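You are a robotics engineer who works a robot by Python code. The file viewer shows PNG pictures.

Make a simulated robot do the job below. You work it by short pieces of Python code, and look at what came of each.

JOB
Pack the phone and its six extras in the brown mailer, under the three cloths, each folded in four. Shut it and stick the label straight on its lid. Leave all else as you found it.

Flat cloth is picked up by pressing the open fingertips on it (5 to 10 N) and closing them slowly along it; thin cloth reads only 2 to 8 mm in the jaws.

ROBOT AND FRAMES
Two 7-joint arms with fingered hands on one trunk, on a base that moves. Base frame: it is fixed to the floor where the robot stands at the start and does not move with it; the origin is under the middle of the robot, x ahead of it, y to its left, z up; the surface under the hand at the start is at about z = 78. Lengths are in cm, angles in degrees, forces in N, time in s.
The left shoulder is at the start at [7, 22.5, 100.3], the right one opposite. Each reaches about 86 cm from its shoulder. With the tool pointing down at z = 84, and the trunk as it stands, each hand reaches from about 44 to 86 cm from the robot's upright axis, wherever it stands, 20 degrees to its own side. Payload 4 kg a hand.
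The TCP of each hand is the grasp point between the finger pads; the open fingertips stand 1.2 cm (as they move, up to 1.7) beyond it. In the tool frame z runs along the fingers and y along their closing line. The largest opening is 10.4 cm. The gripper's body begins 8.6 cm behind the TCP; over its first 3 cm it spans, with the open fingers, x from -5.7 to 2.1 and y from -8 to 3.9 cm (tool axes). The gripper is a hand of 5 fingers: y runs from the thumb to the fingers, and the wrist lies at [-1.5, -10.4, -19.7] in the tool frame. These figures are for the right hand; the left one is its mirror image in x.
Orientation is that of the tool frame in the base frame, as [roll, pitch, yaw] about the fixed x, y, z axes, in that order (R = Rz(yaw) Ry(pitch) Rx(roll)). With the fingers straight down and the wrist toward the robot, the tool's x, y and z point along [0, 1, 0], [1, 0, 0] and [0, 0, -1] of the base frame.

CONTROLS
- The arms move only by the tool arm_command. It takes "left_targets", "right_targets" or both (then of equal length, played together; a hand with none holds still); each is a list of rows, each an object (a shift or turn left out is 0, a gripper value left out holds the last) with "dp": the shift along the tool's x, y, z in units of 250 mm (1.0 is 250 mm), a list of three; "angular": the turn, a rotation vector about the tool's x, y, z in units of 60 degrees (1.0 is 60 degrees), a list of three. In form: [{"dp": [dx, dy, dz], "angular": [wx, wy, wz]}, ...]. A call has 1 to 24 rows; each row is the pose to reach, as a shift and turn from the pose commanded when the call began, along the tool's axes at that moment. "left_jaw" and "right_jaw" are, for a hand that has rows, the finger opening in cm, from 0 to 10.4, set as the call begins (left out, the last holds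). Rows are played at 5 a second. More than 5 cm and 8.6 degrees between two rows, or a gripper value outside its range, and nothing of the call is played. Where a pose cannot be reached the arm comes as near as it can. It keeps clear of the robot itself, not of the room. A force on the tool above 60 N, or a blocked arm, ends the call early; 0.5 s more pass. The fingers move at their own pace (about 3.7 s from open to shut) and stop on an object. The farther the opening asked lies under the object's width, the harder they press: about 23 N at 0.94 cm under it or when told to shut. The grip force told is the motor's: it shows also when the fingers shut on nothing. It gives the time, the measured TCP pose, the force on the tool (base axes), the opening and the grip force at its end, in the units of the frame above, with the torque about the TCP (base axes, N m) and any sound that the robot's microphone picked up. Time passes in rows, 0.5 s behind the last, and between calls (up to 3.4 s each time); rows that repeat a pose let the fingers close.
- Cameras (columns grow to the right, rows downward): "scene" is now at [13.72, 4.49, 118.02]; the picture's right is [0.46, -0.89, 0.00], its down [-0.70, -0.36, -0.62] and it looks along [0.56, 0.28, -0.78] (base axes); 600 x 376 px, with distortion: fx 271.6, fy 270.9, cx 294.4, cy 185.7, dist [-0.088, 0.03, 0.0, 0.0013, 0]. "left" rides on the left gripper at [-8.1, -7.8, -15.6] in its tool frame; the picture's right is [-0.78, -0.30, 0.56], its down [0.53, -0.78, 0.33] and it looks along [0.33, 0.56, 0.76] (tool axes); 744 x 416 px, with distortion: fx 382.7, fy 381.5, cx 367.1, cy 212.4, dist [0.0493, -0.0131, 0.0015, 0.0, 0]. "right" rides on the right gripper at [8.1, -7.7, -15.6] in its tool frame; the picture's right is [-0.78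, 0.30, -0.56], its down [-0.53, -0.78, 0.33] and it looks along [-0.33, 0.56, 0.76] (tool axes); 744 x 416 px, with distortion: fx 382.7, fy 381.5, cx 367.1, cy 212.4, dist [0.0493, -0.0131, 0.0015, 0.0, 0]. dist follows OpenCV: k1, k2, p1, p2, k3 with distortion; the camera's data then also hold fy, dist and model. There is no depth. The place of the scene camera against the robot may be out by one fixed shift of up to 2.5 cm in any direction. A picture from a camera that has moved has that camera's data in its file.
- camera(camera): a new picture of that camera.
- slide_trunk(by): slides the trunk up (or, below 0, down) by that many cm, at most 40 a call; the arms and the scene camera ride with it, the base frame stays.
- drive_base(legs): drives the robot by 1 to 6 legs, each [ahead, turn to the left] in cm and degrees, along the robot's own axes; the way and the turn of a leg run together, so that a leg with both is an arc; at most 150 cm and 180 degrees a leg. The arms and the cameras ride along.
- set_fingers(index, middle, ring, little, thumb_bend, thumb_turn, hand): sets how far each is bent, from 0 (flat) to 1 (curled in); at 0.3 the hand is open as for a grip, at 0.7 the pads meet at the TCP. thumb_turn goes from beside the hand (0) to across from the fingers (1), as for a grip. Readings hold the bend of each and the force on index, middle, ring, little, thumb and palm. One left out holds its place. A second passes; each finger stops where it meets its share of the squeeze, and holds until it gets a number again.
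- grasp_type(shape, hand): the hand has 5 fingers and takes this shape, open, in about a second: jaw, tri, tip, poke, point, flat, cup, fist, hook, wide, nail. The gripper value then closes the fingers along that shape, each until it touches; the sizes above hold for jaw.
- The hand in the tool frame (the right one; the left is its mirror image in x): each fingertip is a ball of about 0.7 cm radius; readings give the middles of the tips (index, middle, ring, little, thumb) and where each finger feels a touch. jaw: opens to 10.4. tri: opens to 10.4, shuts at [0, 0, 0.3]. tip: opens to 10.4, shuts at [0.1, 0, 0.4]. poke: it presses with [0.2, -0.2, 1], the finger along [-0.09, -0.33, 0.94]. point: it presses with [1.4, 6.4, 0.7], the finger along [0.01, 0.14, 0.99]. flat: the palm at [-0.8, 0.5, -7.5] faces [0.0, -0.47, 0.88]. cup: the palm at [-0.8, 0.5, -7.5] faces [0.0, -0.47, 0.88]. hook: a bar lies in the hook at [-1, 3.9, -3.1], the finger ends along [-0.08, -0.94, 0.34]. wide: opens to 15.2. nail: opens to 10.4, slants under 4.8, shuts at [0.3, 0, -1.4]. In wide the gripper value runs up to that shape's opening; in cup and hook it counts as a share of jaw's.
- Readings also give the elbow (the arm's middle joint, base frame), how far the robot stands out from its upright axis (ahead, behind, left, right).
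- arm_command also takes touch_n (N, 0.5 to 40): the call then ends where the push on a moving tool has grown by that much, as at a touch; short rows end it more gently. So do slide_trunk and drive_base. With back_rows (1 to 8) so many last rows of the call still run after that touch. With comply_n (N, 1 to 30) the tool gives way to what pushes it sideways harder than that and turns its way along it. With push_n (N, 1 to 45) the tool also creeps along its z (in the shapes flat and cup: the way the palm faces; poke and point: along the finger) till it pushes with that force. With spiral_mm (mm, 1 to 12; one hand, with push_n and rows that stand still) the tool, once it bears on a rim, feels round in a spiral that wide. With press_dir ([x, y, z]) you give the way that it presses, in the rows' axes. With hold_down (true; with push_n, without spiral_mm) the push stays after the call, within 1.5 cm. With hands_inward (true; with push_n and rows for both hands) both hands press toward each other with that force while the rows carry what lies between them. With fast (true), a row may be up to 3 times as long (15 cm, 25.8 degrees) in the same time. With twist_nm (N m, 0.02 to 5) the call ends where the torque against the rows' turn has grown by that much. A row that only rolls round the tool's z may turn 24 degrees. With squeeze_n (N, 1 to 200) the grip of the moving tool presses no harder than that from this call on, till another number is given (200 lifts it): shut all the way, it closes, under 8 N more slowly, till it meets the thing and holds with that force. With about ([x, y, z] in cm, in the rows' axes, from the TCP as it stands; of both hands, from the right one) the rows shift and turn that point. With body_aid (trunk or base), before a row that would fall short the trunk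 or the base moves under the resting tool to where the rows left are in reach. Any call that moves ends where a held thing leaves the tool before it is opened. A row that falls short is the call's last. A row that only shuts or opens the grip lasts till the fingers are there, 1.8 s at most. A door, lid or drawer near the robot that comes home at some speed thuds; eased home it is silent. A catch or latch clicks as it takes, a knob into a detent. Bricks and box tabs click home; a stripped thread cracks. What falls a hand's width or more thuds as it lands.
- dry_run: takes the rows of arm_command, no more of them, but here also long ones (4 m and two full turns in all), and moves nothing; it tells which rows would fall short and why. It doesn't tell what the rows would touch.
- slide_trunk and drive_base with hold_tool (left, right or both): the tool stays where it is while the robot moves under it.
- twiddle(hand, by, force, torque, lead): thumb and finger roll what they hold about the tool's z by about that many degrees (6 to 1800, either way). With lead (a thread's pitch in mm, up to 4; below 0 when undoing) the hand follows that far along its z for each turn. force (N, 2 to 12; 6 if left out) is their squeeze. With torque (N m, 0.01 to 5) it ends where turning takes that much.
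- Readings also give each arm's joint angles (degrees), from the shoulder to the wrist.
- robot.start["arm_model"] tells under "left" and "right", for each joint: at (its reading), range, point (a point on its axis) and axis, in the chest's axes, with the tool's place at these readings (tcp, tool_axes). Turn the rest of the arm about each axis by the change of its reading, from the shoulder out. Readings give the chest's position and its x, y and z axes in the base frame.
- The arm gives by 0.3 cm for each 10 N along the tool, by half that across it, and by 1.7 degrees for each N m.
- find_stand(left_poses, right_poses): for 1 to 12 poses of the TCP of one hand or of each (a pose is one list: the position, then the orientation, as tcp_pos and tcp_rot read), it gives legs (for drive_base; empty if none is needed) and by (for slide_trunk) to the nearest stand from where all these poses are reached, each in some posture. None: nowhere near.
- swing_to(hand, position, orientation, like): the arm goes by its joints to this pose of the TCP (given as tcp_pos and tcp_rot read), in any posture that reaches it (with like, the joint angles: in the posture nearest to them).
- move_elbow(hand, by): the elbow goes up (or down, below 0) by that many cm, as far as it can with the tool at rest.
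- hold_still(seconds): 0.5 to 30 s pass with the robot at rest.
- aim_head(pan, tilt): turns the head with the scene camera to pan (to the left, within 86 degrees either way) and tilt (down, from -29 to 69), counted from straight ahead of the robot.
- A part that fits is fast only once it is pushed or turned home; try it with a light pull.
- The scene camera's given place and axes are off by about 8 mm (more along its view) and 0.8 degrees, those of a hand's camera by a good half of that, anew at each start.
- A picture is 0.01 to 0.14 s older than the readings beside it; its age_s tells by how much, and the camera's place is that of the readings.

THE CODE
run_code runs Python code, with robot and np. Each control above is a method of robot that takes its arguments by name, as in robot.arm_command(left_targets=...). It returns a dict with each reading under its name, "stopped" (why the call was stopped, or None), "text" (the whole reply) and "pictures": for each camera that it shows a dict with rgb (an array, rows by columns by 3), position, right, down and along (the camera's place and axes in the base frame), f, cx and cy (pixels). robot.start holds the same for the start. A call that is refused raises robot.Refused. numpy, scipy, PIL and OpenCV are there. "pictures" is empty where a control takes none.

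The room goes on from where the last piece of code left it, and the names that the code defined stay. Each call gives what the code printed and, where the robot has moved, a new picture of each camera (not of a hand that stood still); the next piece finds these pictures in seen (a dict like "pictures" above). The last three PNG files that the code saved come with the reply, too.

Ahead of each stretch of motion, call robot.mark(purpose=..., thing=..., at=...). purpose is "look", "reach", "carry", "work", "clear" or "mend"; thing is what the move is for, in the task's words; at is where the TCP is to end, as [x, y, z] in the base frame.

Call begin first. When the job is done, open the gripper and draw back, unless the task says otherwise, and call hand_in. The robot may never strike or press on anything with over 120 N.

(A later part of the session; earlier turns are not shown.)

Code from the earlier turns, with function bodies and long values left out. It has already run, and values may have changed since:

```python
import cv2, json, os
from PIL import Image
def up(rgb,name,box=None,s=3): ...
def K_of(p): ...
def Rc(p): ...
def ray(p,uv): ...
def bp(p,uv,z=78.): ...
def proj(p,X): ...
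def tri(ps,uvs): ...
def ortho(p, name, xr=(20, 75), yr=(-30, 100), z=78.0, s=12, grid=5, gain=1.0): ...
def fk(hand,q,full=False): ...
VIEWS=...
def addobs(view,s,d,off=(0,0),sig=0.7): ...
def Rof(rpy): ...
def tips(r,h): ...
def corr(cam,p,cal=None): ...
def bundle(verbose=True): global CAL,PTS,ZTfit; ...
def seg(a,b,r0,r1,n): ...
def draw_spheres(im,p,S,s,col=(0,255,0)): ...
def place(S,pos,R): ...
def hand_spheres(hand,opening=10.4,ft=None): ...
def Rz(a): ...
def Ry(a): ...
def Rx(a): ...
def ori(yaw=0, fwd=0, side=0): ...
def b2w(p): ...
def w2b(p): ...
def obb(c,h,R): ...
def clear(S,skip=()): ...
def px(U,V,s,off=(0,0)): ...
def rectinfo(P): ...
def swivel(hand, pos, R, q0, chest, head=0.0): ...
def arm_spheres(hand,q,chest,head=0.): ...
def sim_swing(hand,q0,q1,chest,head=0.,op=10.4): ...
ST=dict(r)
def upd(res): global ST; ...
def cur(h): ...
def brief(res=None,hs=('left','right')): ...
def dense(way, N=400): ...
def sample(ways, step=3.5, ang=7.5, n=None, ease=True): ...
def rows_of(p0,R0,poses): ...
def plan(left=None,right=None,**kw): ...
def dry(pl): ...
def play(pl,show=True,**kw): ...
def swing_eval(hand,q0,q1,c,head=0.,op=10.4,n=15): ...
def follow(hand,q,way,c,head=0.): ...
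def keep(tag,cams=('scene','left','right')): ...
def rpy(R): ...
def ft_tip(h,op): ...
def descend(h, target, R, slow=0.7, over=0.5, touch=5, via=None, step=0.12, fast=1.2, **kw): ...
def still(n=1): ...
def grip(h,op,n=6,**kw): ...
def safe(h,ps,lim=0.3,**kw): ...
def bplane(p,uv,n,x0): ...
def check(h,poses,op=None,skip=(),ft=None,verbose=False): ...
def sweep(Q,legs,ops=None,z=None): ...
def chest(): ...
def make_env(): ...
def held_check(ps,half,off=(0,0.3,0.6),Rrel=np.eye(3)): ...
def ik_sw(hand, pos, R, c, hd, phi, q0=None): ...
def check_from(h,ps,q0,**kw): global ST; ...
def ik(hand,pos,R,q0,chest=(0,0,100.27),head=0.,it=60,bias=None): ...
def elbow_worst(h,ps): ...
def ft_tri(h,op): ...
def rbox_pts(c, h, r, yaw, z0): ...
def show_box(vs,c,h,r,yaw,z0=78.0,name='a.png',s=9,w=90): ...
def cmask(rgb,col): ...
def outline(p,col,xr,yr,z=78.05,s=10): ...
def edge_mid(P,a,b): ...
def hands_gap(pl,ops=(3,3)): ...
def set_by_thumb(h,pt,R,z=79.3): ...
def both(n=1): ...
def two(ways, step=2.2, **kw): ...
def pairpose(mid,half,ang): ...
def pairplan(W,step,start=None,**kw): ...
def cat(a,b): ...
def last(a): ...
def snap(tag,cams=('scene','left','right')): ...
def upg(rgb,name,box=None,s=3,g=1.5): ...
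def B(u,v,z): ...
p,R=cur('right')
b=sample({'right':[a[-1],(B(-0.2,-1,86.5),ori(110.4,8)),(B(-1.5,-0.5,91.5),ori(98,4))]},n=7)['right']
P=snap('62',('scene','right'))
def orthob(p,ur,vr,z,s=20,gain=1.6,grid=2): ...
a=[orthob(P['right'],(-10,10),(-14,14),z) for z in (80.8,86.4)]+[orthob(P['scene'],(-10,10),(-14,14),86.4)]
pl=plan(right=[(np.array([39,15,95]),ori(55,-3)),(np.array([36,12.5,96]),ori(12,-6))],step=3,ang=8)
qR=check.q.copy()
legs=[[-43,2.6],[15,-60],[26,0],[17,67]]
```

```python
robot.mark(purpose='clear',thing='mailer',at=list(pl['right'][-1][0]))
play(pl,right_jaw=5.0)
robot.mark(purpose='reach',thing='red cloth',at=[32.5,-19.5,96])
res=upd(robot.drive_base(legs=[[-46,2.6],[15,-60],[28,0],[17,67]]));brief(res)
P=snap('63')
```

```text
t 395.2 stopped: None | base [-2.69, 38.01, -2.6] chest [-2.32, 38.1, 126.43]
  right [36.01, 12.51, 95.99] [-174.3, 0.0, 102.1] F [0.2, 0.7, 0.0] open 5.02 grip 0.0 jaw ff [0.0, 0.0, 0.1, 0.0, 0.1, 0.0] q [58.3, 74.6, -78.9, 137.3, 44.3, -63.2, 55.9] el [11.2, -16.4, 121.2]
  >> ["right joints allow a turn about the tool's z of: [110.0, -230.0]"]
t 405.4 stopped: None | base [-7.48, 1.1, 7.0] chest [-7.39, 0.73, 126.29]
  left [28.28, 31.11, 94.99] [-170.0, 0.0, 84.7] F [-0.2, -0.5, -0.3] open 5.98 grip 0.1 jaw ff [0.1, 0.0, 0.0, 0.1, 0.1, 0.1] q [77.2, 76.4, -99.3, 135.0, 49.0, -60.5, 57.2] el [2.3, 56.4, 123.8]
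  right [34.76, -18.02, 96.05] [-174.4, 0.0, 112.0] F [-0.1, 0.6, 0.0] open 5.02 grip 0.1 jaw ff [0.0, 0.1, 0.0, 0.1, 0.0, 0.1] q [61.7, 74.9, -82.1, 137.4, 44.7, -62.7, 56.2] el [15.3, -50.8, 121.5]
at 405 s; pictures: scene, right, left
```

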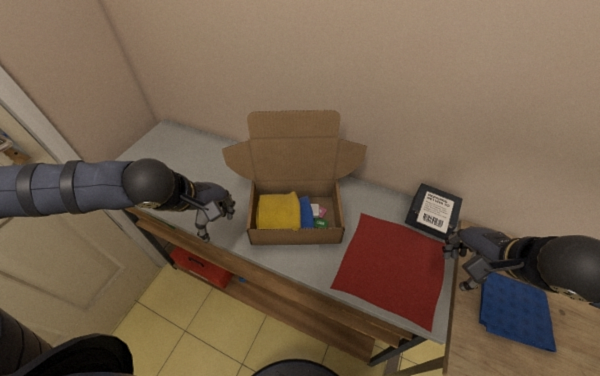

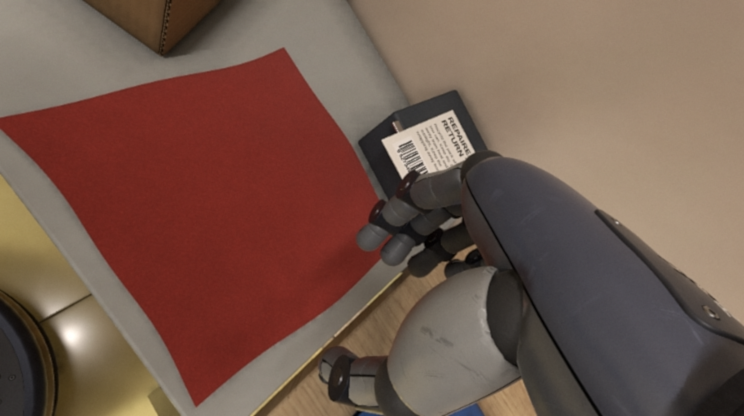

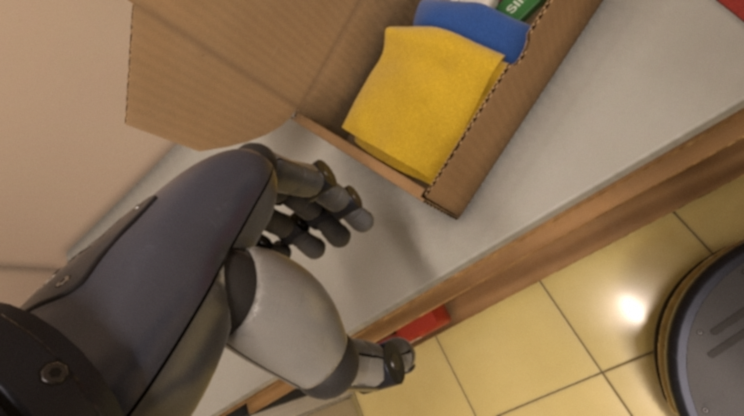

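```python
a=[ortho(P[c],None,(22,62),(-28,12),78.1,15,2,1.5) for c in ('scene','right')]
Image.fromarray(np.concatenate(a,1)).save('o.png')
outline(P['scene'],'red',(22,62),(-28,12));outline(P['right'],'red',(22,62),(-28,12));
a=[orthob(P[c],(-11,11),(-16,16),86.4,19) for c in ('scene','left')]
Image.fromarray(np.concatenate(a,1)).save('o2.png')
print(bp(P['right'],(163,56),78.0),b2w([-8.1,-12.5,0]),bp(P['left'],(459,219),78.0),b2w([-8.1,12.5,0]))
```

```text
red area 593.0 rect [41.4 -9.7 25.1 25.7 83.7] {'NR': array([ 27.75, -20.05]), 'NL': array([29.95,  4.05]), 'FL': array([54.25,  1.35]), 'FR': array([ 52.05, -22.35])}
red area 587.9 rect [41.3 -9.6 25.4 25.9 84. ] {'NR': array([ 27.55, -20.25]), 'NL': array([30.05,  4.25]), 'FL': array([54.55,  1.65]), 'FR': array([ 49.05, -21.95])}
[42.84  5.03 78.  ] [42.77  5.06  0.  ] [33.62 28.01 78.  ] [34.05 28.49  0.  ]
at 405 s; pictures: o.png, o2.png
```

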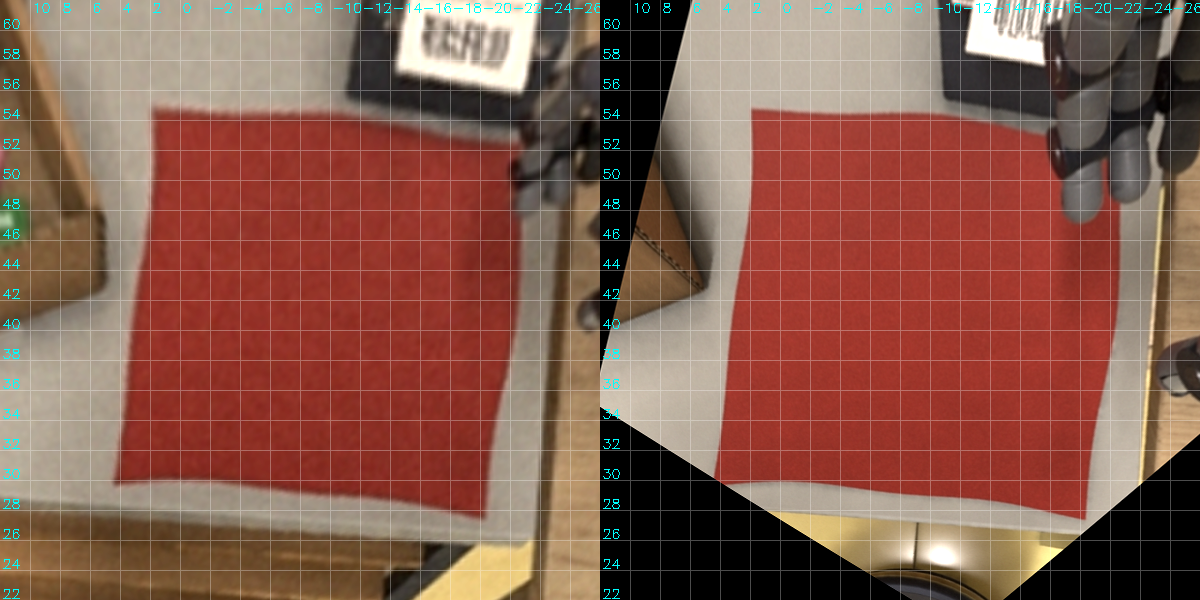

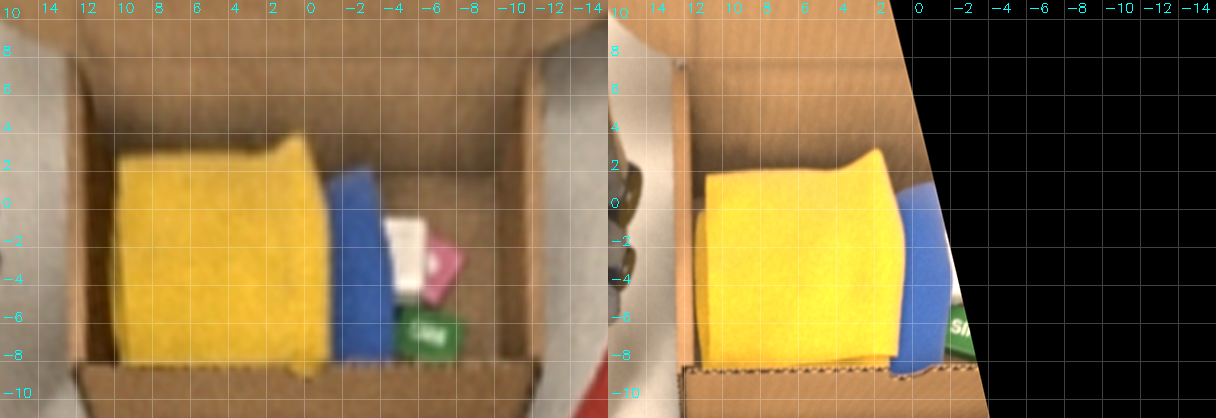

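```python
RL,RR=ori(-21),ori(5)
gL=np.array([42.2,0.2,79.35]);gR=np.array([40.2,-18.7,79.35])
pll=plan(left=[(np.array([33,13,93.5]),ori(-14,-6)),(np.array([39.5,1.5,88]),ori(-21,-2)),(gL+[0,-0.2,3],RL),(gL+[0,0,1.2],RL)],step=3.0)['left']
pr=plan(right=[(np.array([38,-19.5,88]),ori(12,-3)),(gR+[0,0,3],RR),(gR+[0,0,1.2],RR)],n=len(pll))['right']
pl={'left':pll,'right':pr}
pl=cat(pl,sample({'left':[pll[-1],(gL,RL)],'right':[pr[-1],(gR,RR)]},n=2))
safe('right',pl['right'],op=4.6,lim=.9);safe('left',pl['left'],op=4.6,lim=.9);elbow_worst('left',pl['left']);assert hands_gap(pl,(4.6,4.6))>1;d=dry(pl)
assert 'every row is in reach' in d['text']
robot.mark(purpose='reach',thing='red cloth',at=list(gR))
play(pl,left_jaw=4.6,right_jaw=4.6,show=False)
res=upd(robot.arm_command(**both(6),push_n=8));brief(res)
print(tips(ST,'left'),tips(ST,'right'))
```

```text
right 18 rows; hand (4.31, 'label', 35, 13) arm (11.37, 'table', 16, 17) ikerr 0.01 q [ 43.  59. -87. 113.  10. -55.  84.] elbow [ 18. -46. 113.]
left 18 rows; hand (1.07, 'sideR', 14, 17) arm (5.12, 'sideR', 16, 17) ikerr 0.02 q [  61.   14. -103.   88.   23.  -54.   73.] elbow [ 24.  33. 110.]
worst elbow (33.9, 'wall', 11, 14, np.float64(47.8))
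hands gap (2.19, 14, 56, 56)
dry: every row is in reach
left fingertips at the last pose, as now bent (base frame): [[45.4, -1.7, 78.9], [46.0, -0.1, 78.9], [46.6, 1.5, 79.4], [47.3, 2.7, 80.6], [38.6, 1.5, 79.0]]
right fingertips at the last pose, as now bent (base frame): [[43.3, -17.9, 79.0], [43.5, -19.6, 79.0], [43.7, -21.2, 79.4], [43.9, -22.7, 80.6], [36.9, -19.0, 79.1]]
t 411.2 stopped: None | base [-7.48, 1.1, 7.0] chest [-7.56, 0.72, 126.27]
  left [42.2, 0.19, 79.11] [180.0, -0.3, 68.9] F [-1.1, -0.7, 7.7] open 4.61 grip 0.2 jaw ff [0.1, 0.0, 0.0, 0.0, 0.1, 0.1] q [60.4, 13.2, -102.8, 87.2, 23.2, -53.9, 72.2] el [24.1, 32.9, 109.8]
  right [40.23, -18.65, 79.26] [180.0, 0.2, 94.9] F [0.3, 0.3, 7.7] open 4.54 grip 0.1 jaw ff [0.1, 0.0, 0.1, 0.0, 0.0, 0.0] q [42.5, 58.8, -86.6, 112.3, 10.3, -55.5, 83.6] el [18.2, -46.3, 112.5]
  >> ['left_mean force: [-0.27, -0.95, 6.44]', 'right_mean force: [0.39, -0.49, 7.42]', "left joints allow a turn about the tool's z of: [40.0, -90.0]", "right joints allow a turn about the tool's z of: [120.0, -50.0]"]
[[44.81 -1.43 78.76]
 [45.32  0.04 78.65]
 [46.1   1.65 79.17]
 [46.78  2.9  80.35]
 [39.28  1.31 78.83]] [[ 43.15 -17.79  78.83]
 [ 43.33 -19.47  78.83]
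 [ 43.58 -21.25  79.31]
 [ 43.78 -22.66  80.53]
 [ 37.17 -18.94  78.98]]
at 411 s; pictures: scene, right, left
```

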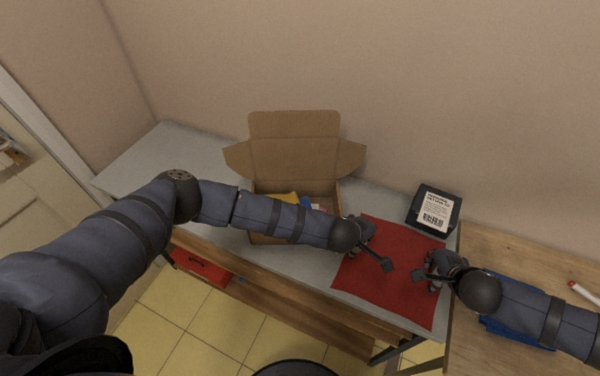

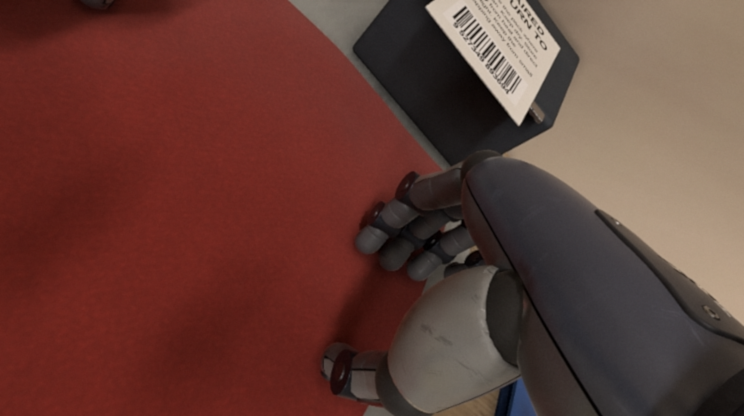

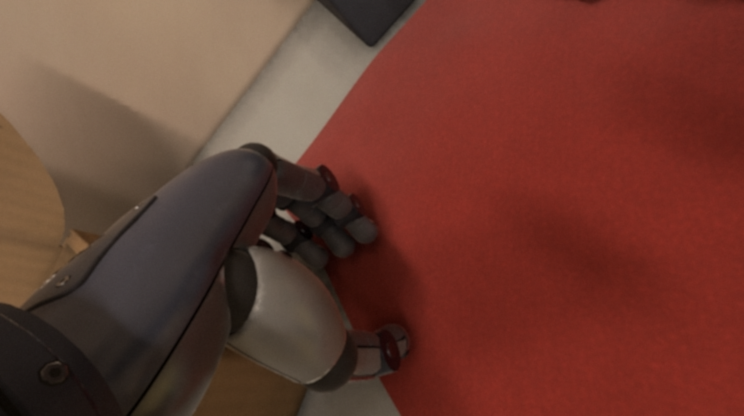

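```python
pL,RL=cur('left');pR,RR=cur('right')
e=(pL-pR);e[2]=0;e/=np.linalg.norm(e)
pl=plan(left=[(pL-e*0.65,RL)],right=[(pR+e*0.35,RR)],n=8,ease=False)
pl=cat(pl,{h:[v[-1]]*3 for h,v in pl.items()})
check('left',pl['left'][-1:],op=0)
play(pl,left_jaw=0,right_jaw=0,squeeze_n=18,push_n=7)
pL,_=cur('left');pR,_=cur('right')
half=np.linalg.norm((pL-pR)[:2])/2-0.05;mid=(pL+pR)/2;print(half,mid)
W=[(mid+[-0.5,-0.3,5],-6,ori(-22),ori(7)),(mid+[-2,-0.3,10],-6,ori(-23,-2),ori(9,-2)),(mid+[-4.5,0,12.0],-5,ori(-24,-4),ori(12,-5))]
pl=pairplan(W,step=1.7)
safe('right',pl['right'],op=0,lim=.9);safe('left',pl['left'],op=0);assert hands_gap(pl,(0,0))>0.5
robot.mark(purpose='work',thing='red cloth',at=list(pl['right'][-1][0]))
play(pl)
P=snap('64')
upg(P['scene']['rgb'],'s.png',(310,200,490,350),6,1.6)
```

```text
left 1 rows; hand (1.37, 'sideR', 14, 0) arm (5.17, 'sideR', 16, 0) ikerr 0.01 q [  60.   12. -103.   87.   23.  -54.   72.] elbow [ 24.  32. 110.]
t 415.9 stopped: None | base [-7.48, 1.1, 7.0] chest [-7.57, 0.72, 126.27]
  left [42.19, -0.4, 79.0] [179.8, -0.4, 68.9] F [0.9, 2.4, 5.7] open 0.0 grip 17.8 jaw ff [0.0, 0.0, 0.1, 0.0, 0.0, 0.0] q [60.0, 12.3, -102.5, 86.4, 22.8, -54.2, 72.2] el [24.1, 32.3, 109.6]
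  right [40.23, -18.4, 79.29] [179.9, 0.3, 95.0] F [-1.6, -1.0, 8.1] open 0.0 grip 17.9 jaw ff [0.0, 0.0, 0.0, 0.1, 0.1, 0.0] q [42.4, 58.5, -86.4, 112.4, 10.2, -55.9, 83.5] el [18.3, -46.2, 112.4]
  >> ['left_mean force: [0.85, 2.6, 6.52]', 'right_mean force: [-0.92, -0.49, 6.93]', "left joints allow a turn about the tool's z of: [40.0, -80.0]", "right joints allow a turn about the tool's z of: [120.0, -50.0]"]
9.003198329872156 [41.21 -9.4  79.15]
right 10 rows; hand (5.37, 'label', 35, 1) arm (12.05, 'table', 16, 0) ikerr 0.01 q [ 54.  70. -84. 132.  32. -64.  69.] elbow [ 16. -50. 119.]
left 10 rows; hand (1.81, 'sideR', 47, 0) arm (5.65, 'sideR', 16, 0) ikerr 0.01 q [ 72.  17. -98. 108.  38. -70.  70.] elbow [ 26.  35. 116.]
hands gap (1.37, 0, 56, 56)
t 417.1 stopped: stopped in row 4 (left hand): the held thing left the tool; the commanded pose is now the measured one | base [-7.48, 1.1, 7.0] chest [-7.42, 0.66, 126.27]
  left [41.64, -0.8, 83.68] [-179.9, 0.4, 68.3] F [0.3, -0.4, 0.3] open 0.0 grip 15.6 jaw ff [0.0, 0.0, 0.0, 0.1, 0.0, 0.1] q [64.3, 14.2, -100.8, 94.0, 27.3, -58.9, 71.5] el [25.0, 33.5, 111.8]
  right [39.76, -18.68, 83.85] [180.0, -0.1, 97.0] F [0.8, 0.2, -0.9] open 0.0 grip 18.2 jaw ff [0.0, 0.0, 0.0, 0.0, 0.0, 0.0] q [45.6, 63.4, -84.7, 119.9, 15.9, -57.8, 78.9] el [17.5, -47.8, 114.8]
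  >> ["left joints allow a turn about the tool's z of: [40.0, -100.0]", "right joints allow a turn about the tool's z of: [110.0, -40.0]", 'stopped in row 4 (left hand): the held thing left the tool; the commanded pose is now the measured one']
at 417 s; pictures: scene, right, left, s.png
```

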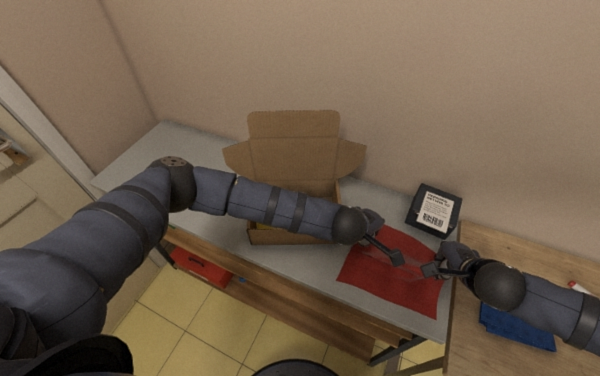

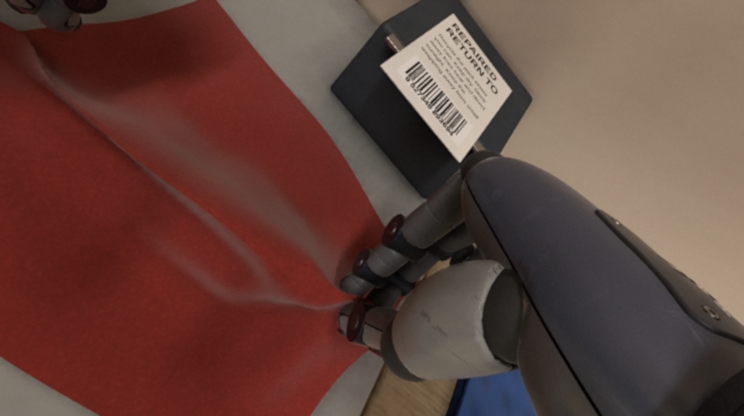

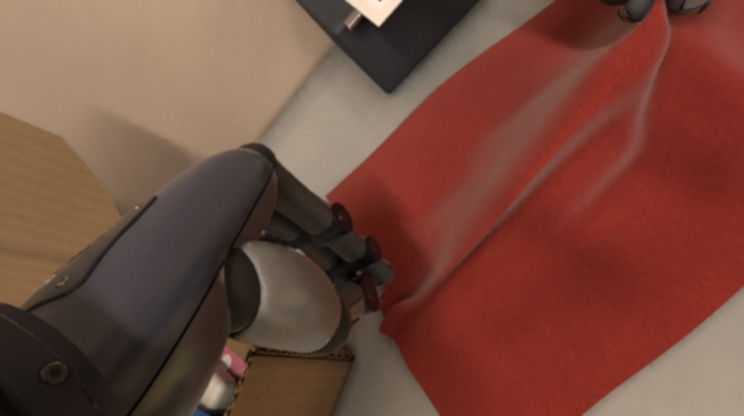

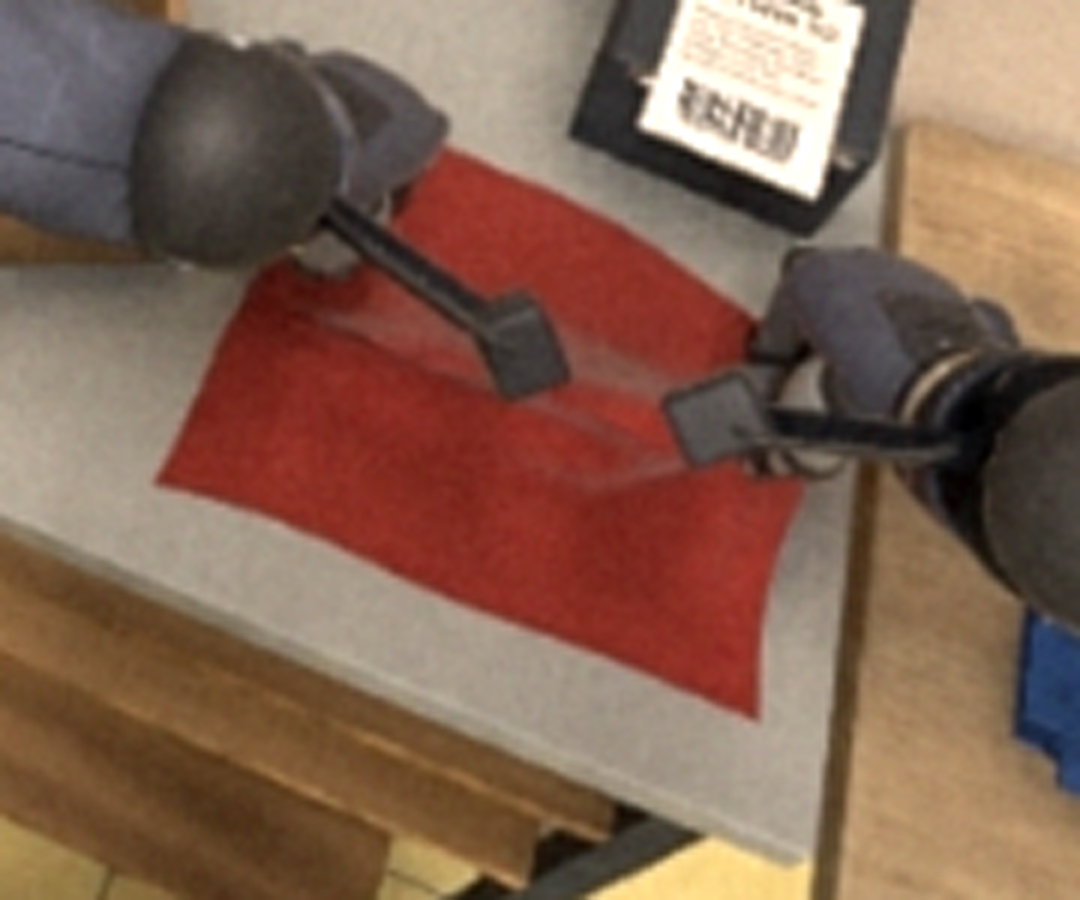

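```python
a=[ortho(P[c],None,(26,58),(-26,10),78.1,16,2,1.6) for c in ('scene','left','right')]
Image.fromarray(np.concatenate(a,1)).save('o.png')
print(ST['left_fingertips'],ST['right_fingertips'])
```

```text
[[-0.54, 0.36, 0.41], [0.99, 0.03, 0.36], [2.86, 0.21, -0.08], [4.21, 0.37, -1.22], [0.11, -0.21, 0.01]] [[0.57, 0.35, 0.38], [-1.07, 0.18, 0.49], [-2.84, 0.02, 0.02], [-4.26, 0.25, -1.16], [-0.09, -1.15, 0.36]]
at 417 s; pictures: o.png
```

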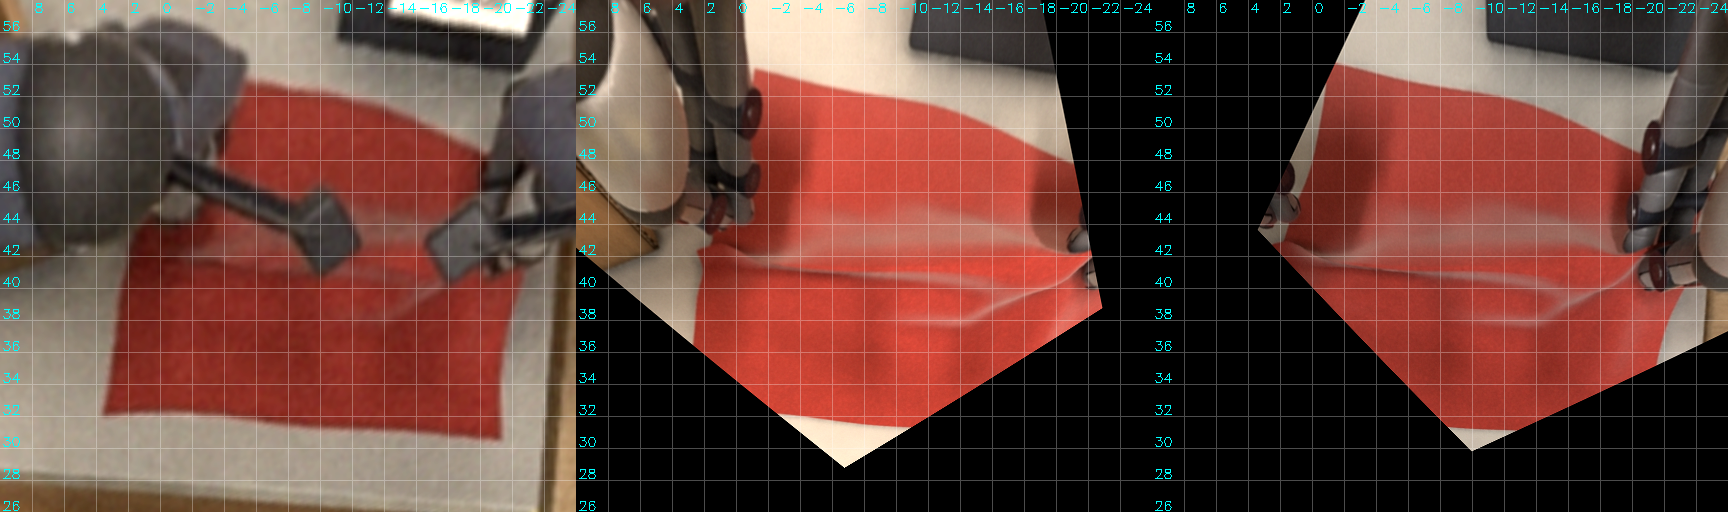

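```python
RL=ori(-19,1);gL=np.array([42.6,-1.3,79.35])
a=plan(left=[(gL+[0,0,2.3],RL)],n=8)['left'];b=sample({'left':[a[-1],(gL,RL)]},n=4)['left']
pl={'left':a+b}
safe('left',pl['left'],op=5.6,lim=.9);assert hands_gap({'left':pl['left'],'right':[cur('right')]*12},(5.6,0))>0.4
robot.mark(purpose='mend',thing='red cloth',at=list(gL))
play(pl,left_jaw=5.6,show=False)
res=upd(robot.arm_command(left_targets=still(6),push_n=8));brief(res,('left',));print(tips(ST,'left'))
res=upd(robot.arm_command(left_targets=still(12),left_jaw=0,squeeze_n=18,push_n=7));brief(res,('left',))
P=snap('65')
upg(P['left']['rgb'],'l.png',(250,100,650,416),3,1.9)
upg(P['right']['rgb'],'r.png',(0,0,250,200),4,1.9)
```

```text
left 12 rows; hand (2.07, 'front', 14, 11) arm (5.44, 'sideR', 16, 11) ikerr 0.01 q [  60.   11. -102.   86.   21.  -56.   75.] elbow [ 24.  32. 109.]
hands gap (1.51, 5, 56, 56)
t 421.5 stopped: None | base [-7.49, 1.1, 7.0] chest [-7.47, 0.68, 126.27]
  left [42.64, -1.35, 79.12] [179.4, 0.1, 70.7] F [-0.1, 0.8, 7.2] open 5.69 grip 0.1 jaw ff [0.0, 0.0, 0.0, 0.0, 0.0, 0.1] q [58.9, 10.8, -101.0, 85.1, 21.9, -55.5, 73.2] el [24.0, 31.5, 109.0]
  >> ['left_mean force: [0.06, 0.16, 6.42]', 'right_mean force: [0.59, 0.41, -0.78]', "left joints allow a turn about the tool's z of: [40.0, -80.0]"]
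[[45.76 -3.09 78.77]
 [46.31 -1.45 78.77]
 [46.88  0.14 79.19]
 [47.52  1.42 80.33]
 [39.19 -0.16 78.77]]
t 426.3 stopped: None | base [-7.49, 1.1, 7.0] chest [-7.49, 0.69, 126.27]
  left [42.59, -1.4, 79.11] [179.0, -0.1, 71.2] F [-2.1, -0.1, 6.7] open 0.0 grip 18.0 jaw ff [0.0, 0.0, 0.0, 0.0, 1.4, 0.1] q [58.5, 10.8, -100.9, 85.3, 20.8, -56.2, 73.9] el [23.9, 31.4, 108.8]
  >> ['left_mean force: [-1.9, -0.13, 6.8]', 'left_touch: [-, -, -, -, [-0.14, -1.45, 1.2]]', 'right_mean force: [0.62, 0.68, -0.82]', "left joints allow a turn about the tool's z of: [40.0, -80.0]"]
at 426 s; pictures: scene, left, l.png, r.png
```

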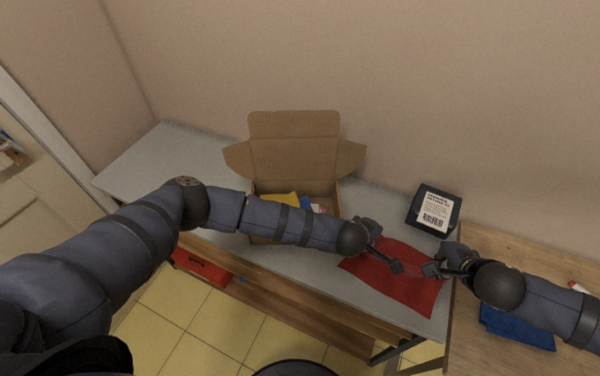

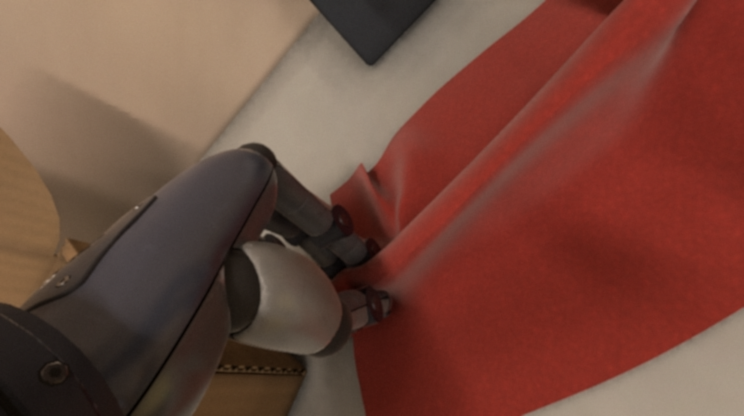

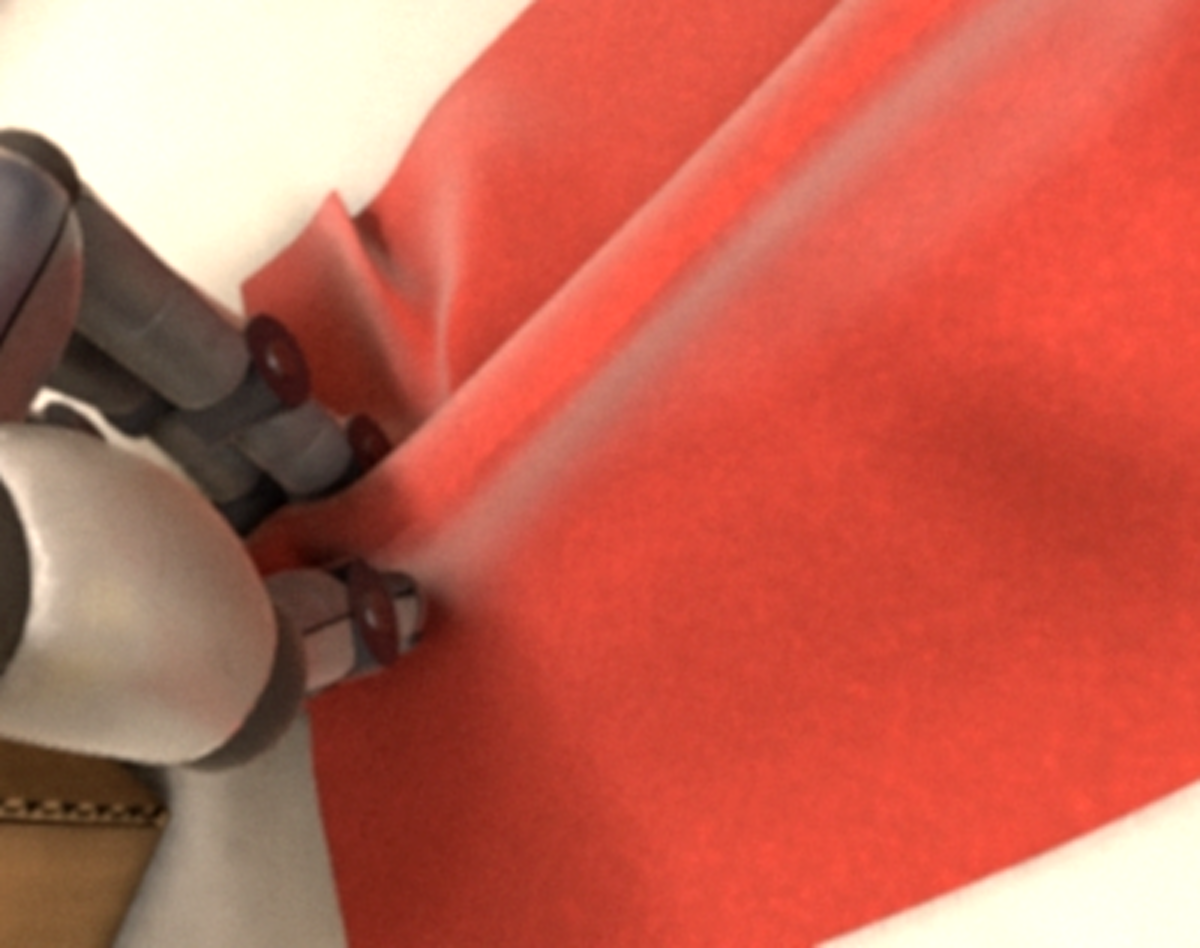

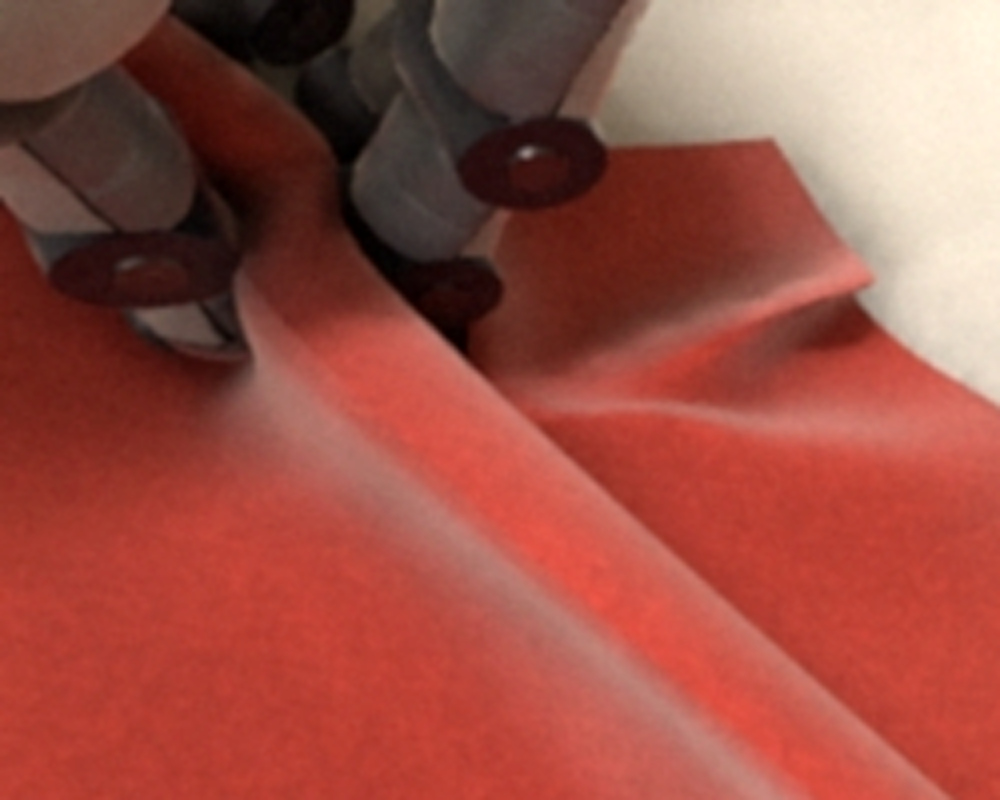

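```python
half=8.8
W=[([40.7,-10,85.5],-8,ori(-22),ori(7)),([39,-9.8,89.5],-6,ori(-24,-2),ori(11,-3)),([35.5,-9.6,91],-5,ori(-26,-4),ori(14,-6))]
p0=pairplan(W,step=1.7)
Wa=[([27,-9.6,89.5],-5,ori(-28,-8),ori(18,-13)),([23.2,-9.6,86.3],-5,ori(-28,-8),ori(18,-13)),([23.6,-9.6,83.2],-5,ori(-27,-7),ori(16,-10))]
Wb=[([27,-9.6,81.9],-5,ori(-25,-3),ori(13,-4)),([32,-9.6,81.4],-5,ori(-22,3),ori(9,4)),([39.2,-9.7,80.8],-5,ori(-20,12),ori(7,14))]
p1=pairplan(Wa,step=2.2,start=last(p0));p2=pairplan(Wb,step=1.15,start=last(p1))
pl=cat(cat(p0,p1),p2);print(len(p0['left']),len(p1['left']),len(p2['left']))
safe('right',pl['right'],op=0,lim=.9);safe('left',pl['left'],op=0,lim=.9);assert hands_gap(pl,(0,0))>0.7;d=dry(pl)
assert 'every row is in reach' in d['text']
robot.mark(purpose='work',thing='red cloth',at=list(p0['right'][-1][0]))
play(p0)
P=snap('66')
upg(P['scene']['rgb'],'s.png',(310,200,490,350),6,1.6)
```

```text
11 9 16
right 36 rows; hand (5.99, 'label', 35, 0) arm (11.06, 'table', 16, 35) ikerr 1.09 q [  72.   55. -133.  119.  -17.  -64.  122.] elbow [ 24. -45. 119.]
Traceback (most recent call last):
  File "code158", line 8, in <module>
    safe('right',pl['right'],op=0,lim=.9);safe('left',pl['left'],op=0,lim=.9);assert hands_gap(pl,(0,0))>0.7;d=dry(pl)
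    ~~~~^^^^^^^^^^^^^^^^^^^^^^^^^^^^^^^^^
  File "code20", line 3, in safe
    a,b,e=check(h,ps,**kw); assert a>lim and b>lim and e<0.3,'unsafe'
                                   ^^^^^^^^^^^^^^^^^^^^^^^^^
AssertionError: unsafe
at 426 s; pictures: none, as the robot has not moved
```

```python
W=[([40.7,-10,85.5],-8,ori(-22),ori(7)),([39,-9.8,89.3],-6,ori(-24,-1),ori(11,-5)),([35.5,-9.6,90.3],-5,ori(-26,-2),ori(14,-11))]
p0=pairplan(W,step=1.7)
Wa=[([27.5,-9.6,88.6],-5,ori(-28,-4),ori(18,-21)),([23.5,-9.6,85.7],-5,ori(-28,-4),ori(18,-22)),([23.8,-9.6,83.0],-5,ori(-27,-3),ori(16,-17))]
Wb=[([27,-9.6,81.9],-5,ori(-25,-1),ori(13,-10)),([32,-9.6,81.4],-5,ori(-22,4),ori(9,1)),([39.2,-9.7,80.8],-5,ori(-20,12),ori(7,13))]
p1=pairplan(Wa,step=2.2,start=last(p0));p2=pairplan(Wb,step=1.15,start=last(p1))
pl=cat(cat(p0,p1),p2);print(len(p0['left']),len(p1['left']),len(p2['left']))
safe('right',pl['right'],op=0,lim=.9);safe('left',pl['left'],op=0,lim=.9);assert hands_gap(pl,(0,0))>0.7;d=dry(pl)
assert 'every row is in reach' in d['text']
robot.mark(purpose='work',thing='red cloth',at=list(p0['right'][-1][0]))
play(p0)
P=snap('66')
upg(P['scene']['rgb'],'s.png',(310,200,490,350),6,1.6)
```

```text
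10 9 15
right 34 rows; hand (6.0, 'label', 35, 0) arm (11.21, 'table', 16, 33) ikerr 0.02 q [ 35.  62. -87. 119. -15. -57.  97.] elbow [ 15. -48. 112.]
left 34 rows; hand (1.33, 'front', 42, 32) arm (5.91, 'sideR', 16, 0) ikerr 0.02 q [  57.   16. -105.   97.    2.  -59.   87.] elbow [ 22.  34. 108.]
hands gap (2.16, 4, 56, 56)
dry: every row is in reach
left fingertips at the last pose, as now bent (base frame): [[39.9, -1.4, 80.1], [40.6, 0.1, 80.1], [40.9, 1.9, 80.5], [41.4, 3.3, 81.7], [39.2, -0.3, 80.0]]
right fingertips at the last pose, as now bent (base frame): [[38.9, -17.9, 80.5], [38.9, -19.5, 80.4], [38.8, -21.2, 80.8], [38.9, -22.7, 82.0], [37.5, -18.7, 80.2]]
t 428.8 stopped: None | base [-7.49, 1.1, 7.0] chest [-7.39, 0.67, 126.24]
  left [36.31, -0.64, 89.97] [-177.8, 0.0, 63.6] F [0.8, -1.6, -0.7] open 0.0 grip 18.0 jaw ff [0.0, 0.0, 0.0, 0.1, 0.1, 0.0] q [69.0, 17.9, -98.5, 109.9, 33.3, -68.6, 69.9] el [25.4, 35.7, 114.5]
  right [34.75, -18.32, 90.33] [-168.9, -0.1, 104.0] F [0.4, 0.6, 1.6] open 0.0 grip 18.6 jaw ff [0.1, 0.0, 0.1, 0.0, 0.1, 0.0] q [54.1, 68.9, -82.1, 130.8, 39.8, -66.0, 63.7] el [17.0, -49.3, 118.4]
  >> ["left joints allow a turn about the tool's z of: [210.0, -120.0]", "right joints allow a turn about the tool's z of: [110.0, -220.0]"]
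at 429 s; pictures: scene, right, left, s.png
```

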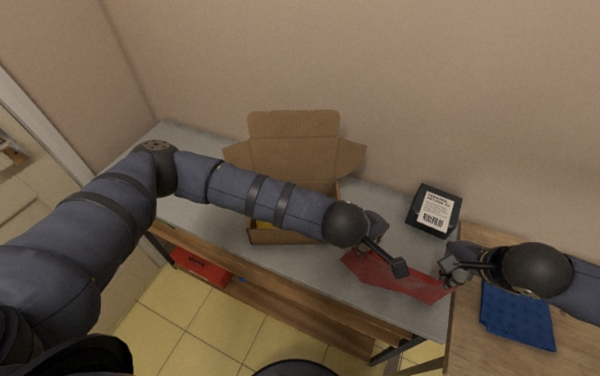

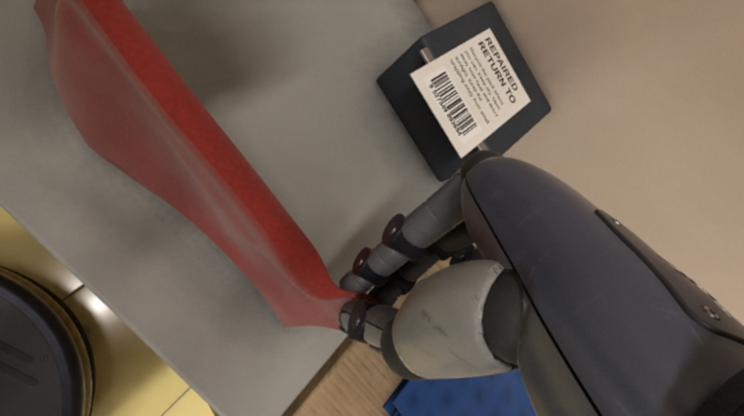

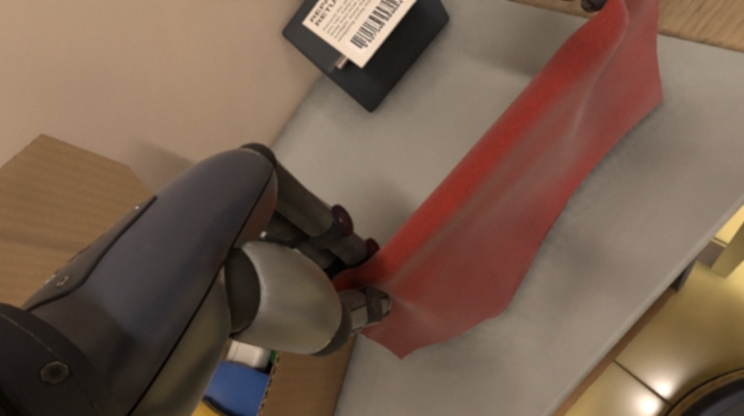

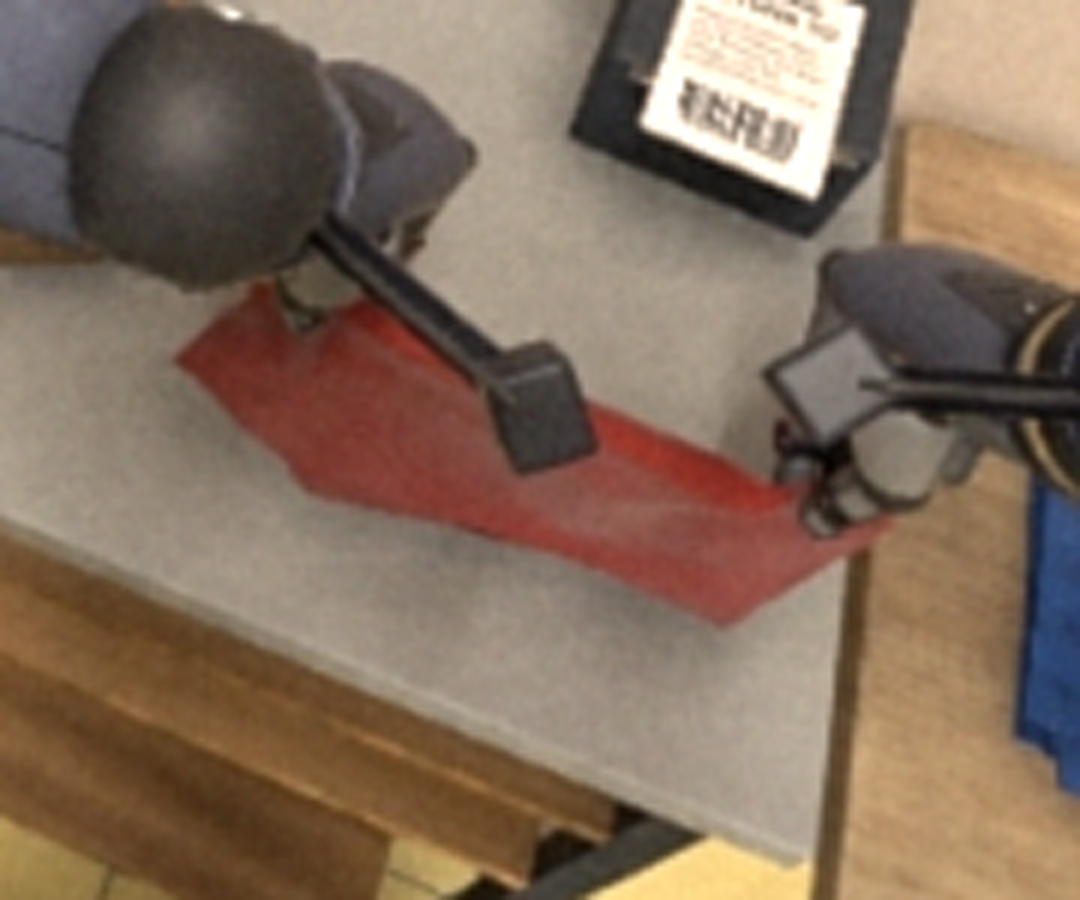

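```python
robot.mark(purpose='work',thing='red cloth',at=list(p2['right'][-1][0]))
res=play(p1,show=False)
if not res['stopped']: play(p2)
else: brief(res)
P=snap('67')
a=[ortho(P[c],None,(24,50),(-26,8),78.2,17,2,1.6) for c in ('scene','left','right')]
Image.fromarray(np.concatenate(a,1)).save('o.png')
```

```text
t 434.8 stopped: None | base [-7.49, 1.1, 7.0] chest [-7.38, 0.67, 126.22]
  left [40.12, -0.88, 80.88] [167.6, 0.2, 70.2] F [-2.0, -0.3, -0.5] open 0.0 grip 18.1 jaw ff [0.0, 0.1, 0.1, 0.0, 0.0, 0.0] q [57.1, 16.3, -105.3, 97.3, 1.1, -59.5, 87.4] el [22.5, 34.4, 108.3]
  right [38.5, -18.55, 80.84] [166.8, 0.1, 96.8] F [0.7, 0.7, 0.4] open 0.0 grip 18.2 jaw ff [0.0, 0.1, 0.0, 0.1, 0.0, 0.0] q [34.0, 62.3, -86.4, 119.0, -15.5, -57.4, 96.8] el [15.2, -47.7, 112.1]
  >> ["left joints allow a turn about the tool's z of: [160.0, -90.0]", "right joints allow a turn about the tool's z of: [90.0, -80.0]"]
at 435 s; pictures: scene, right, left, o.png
```

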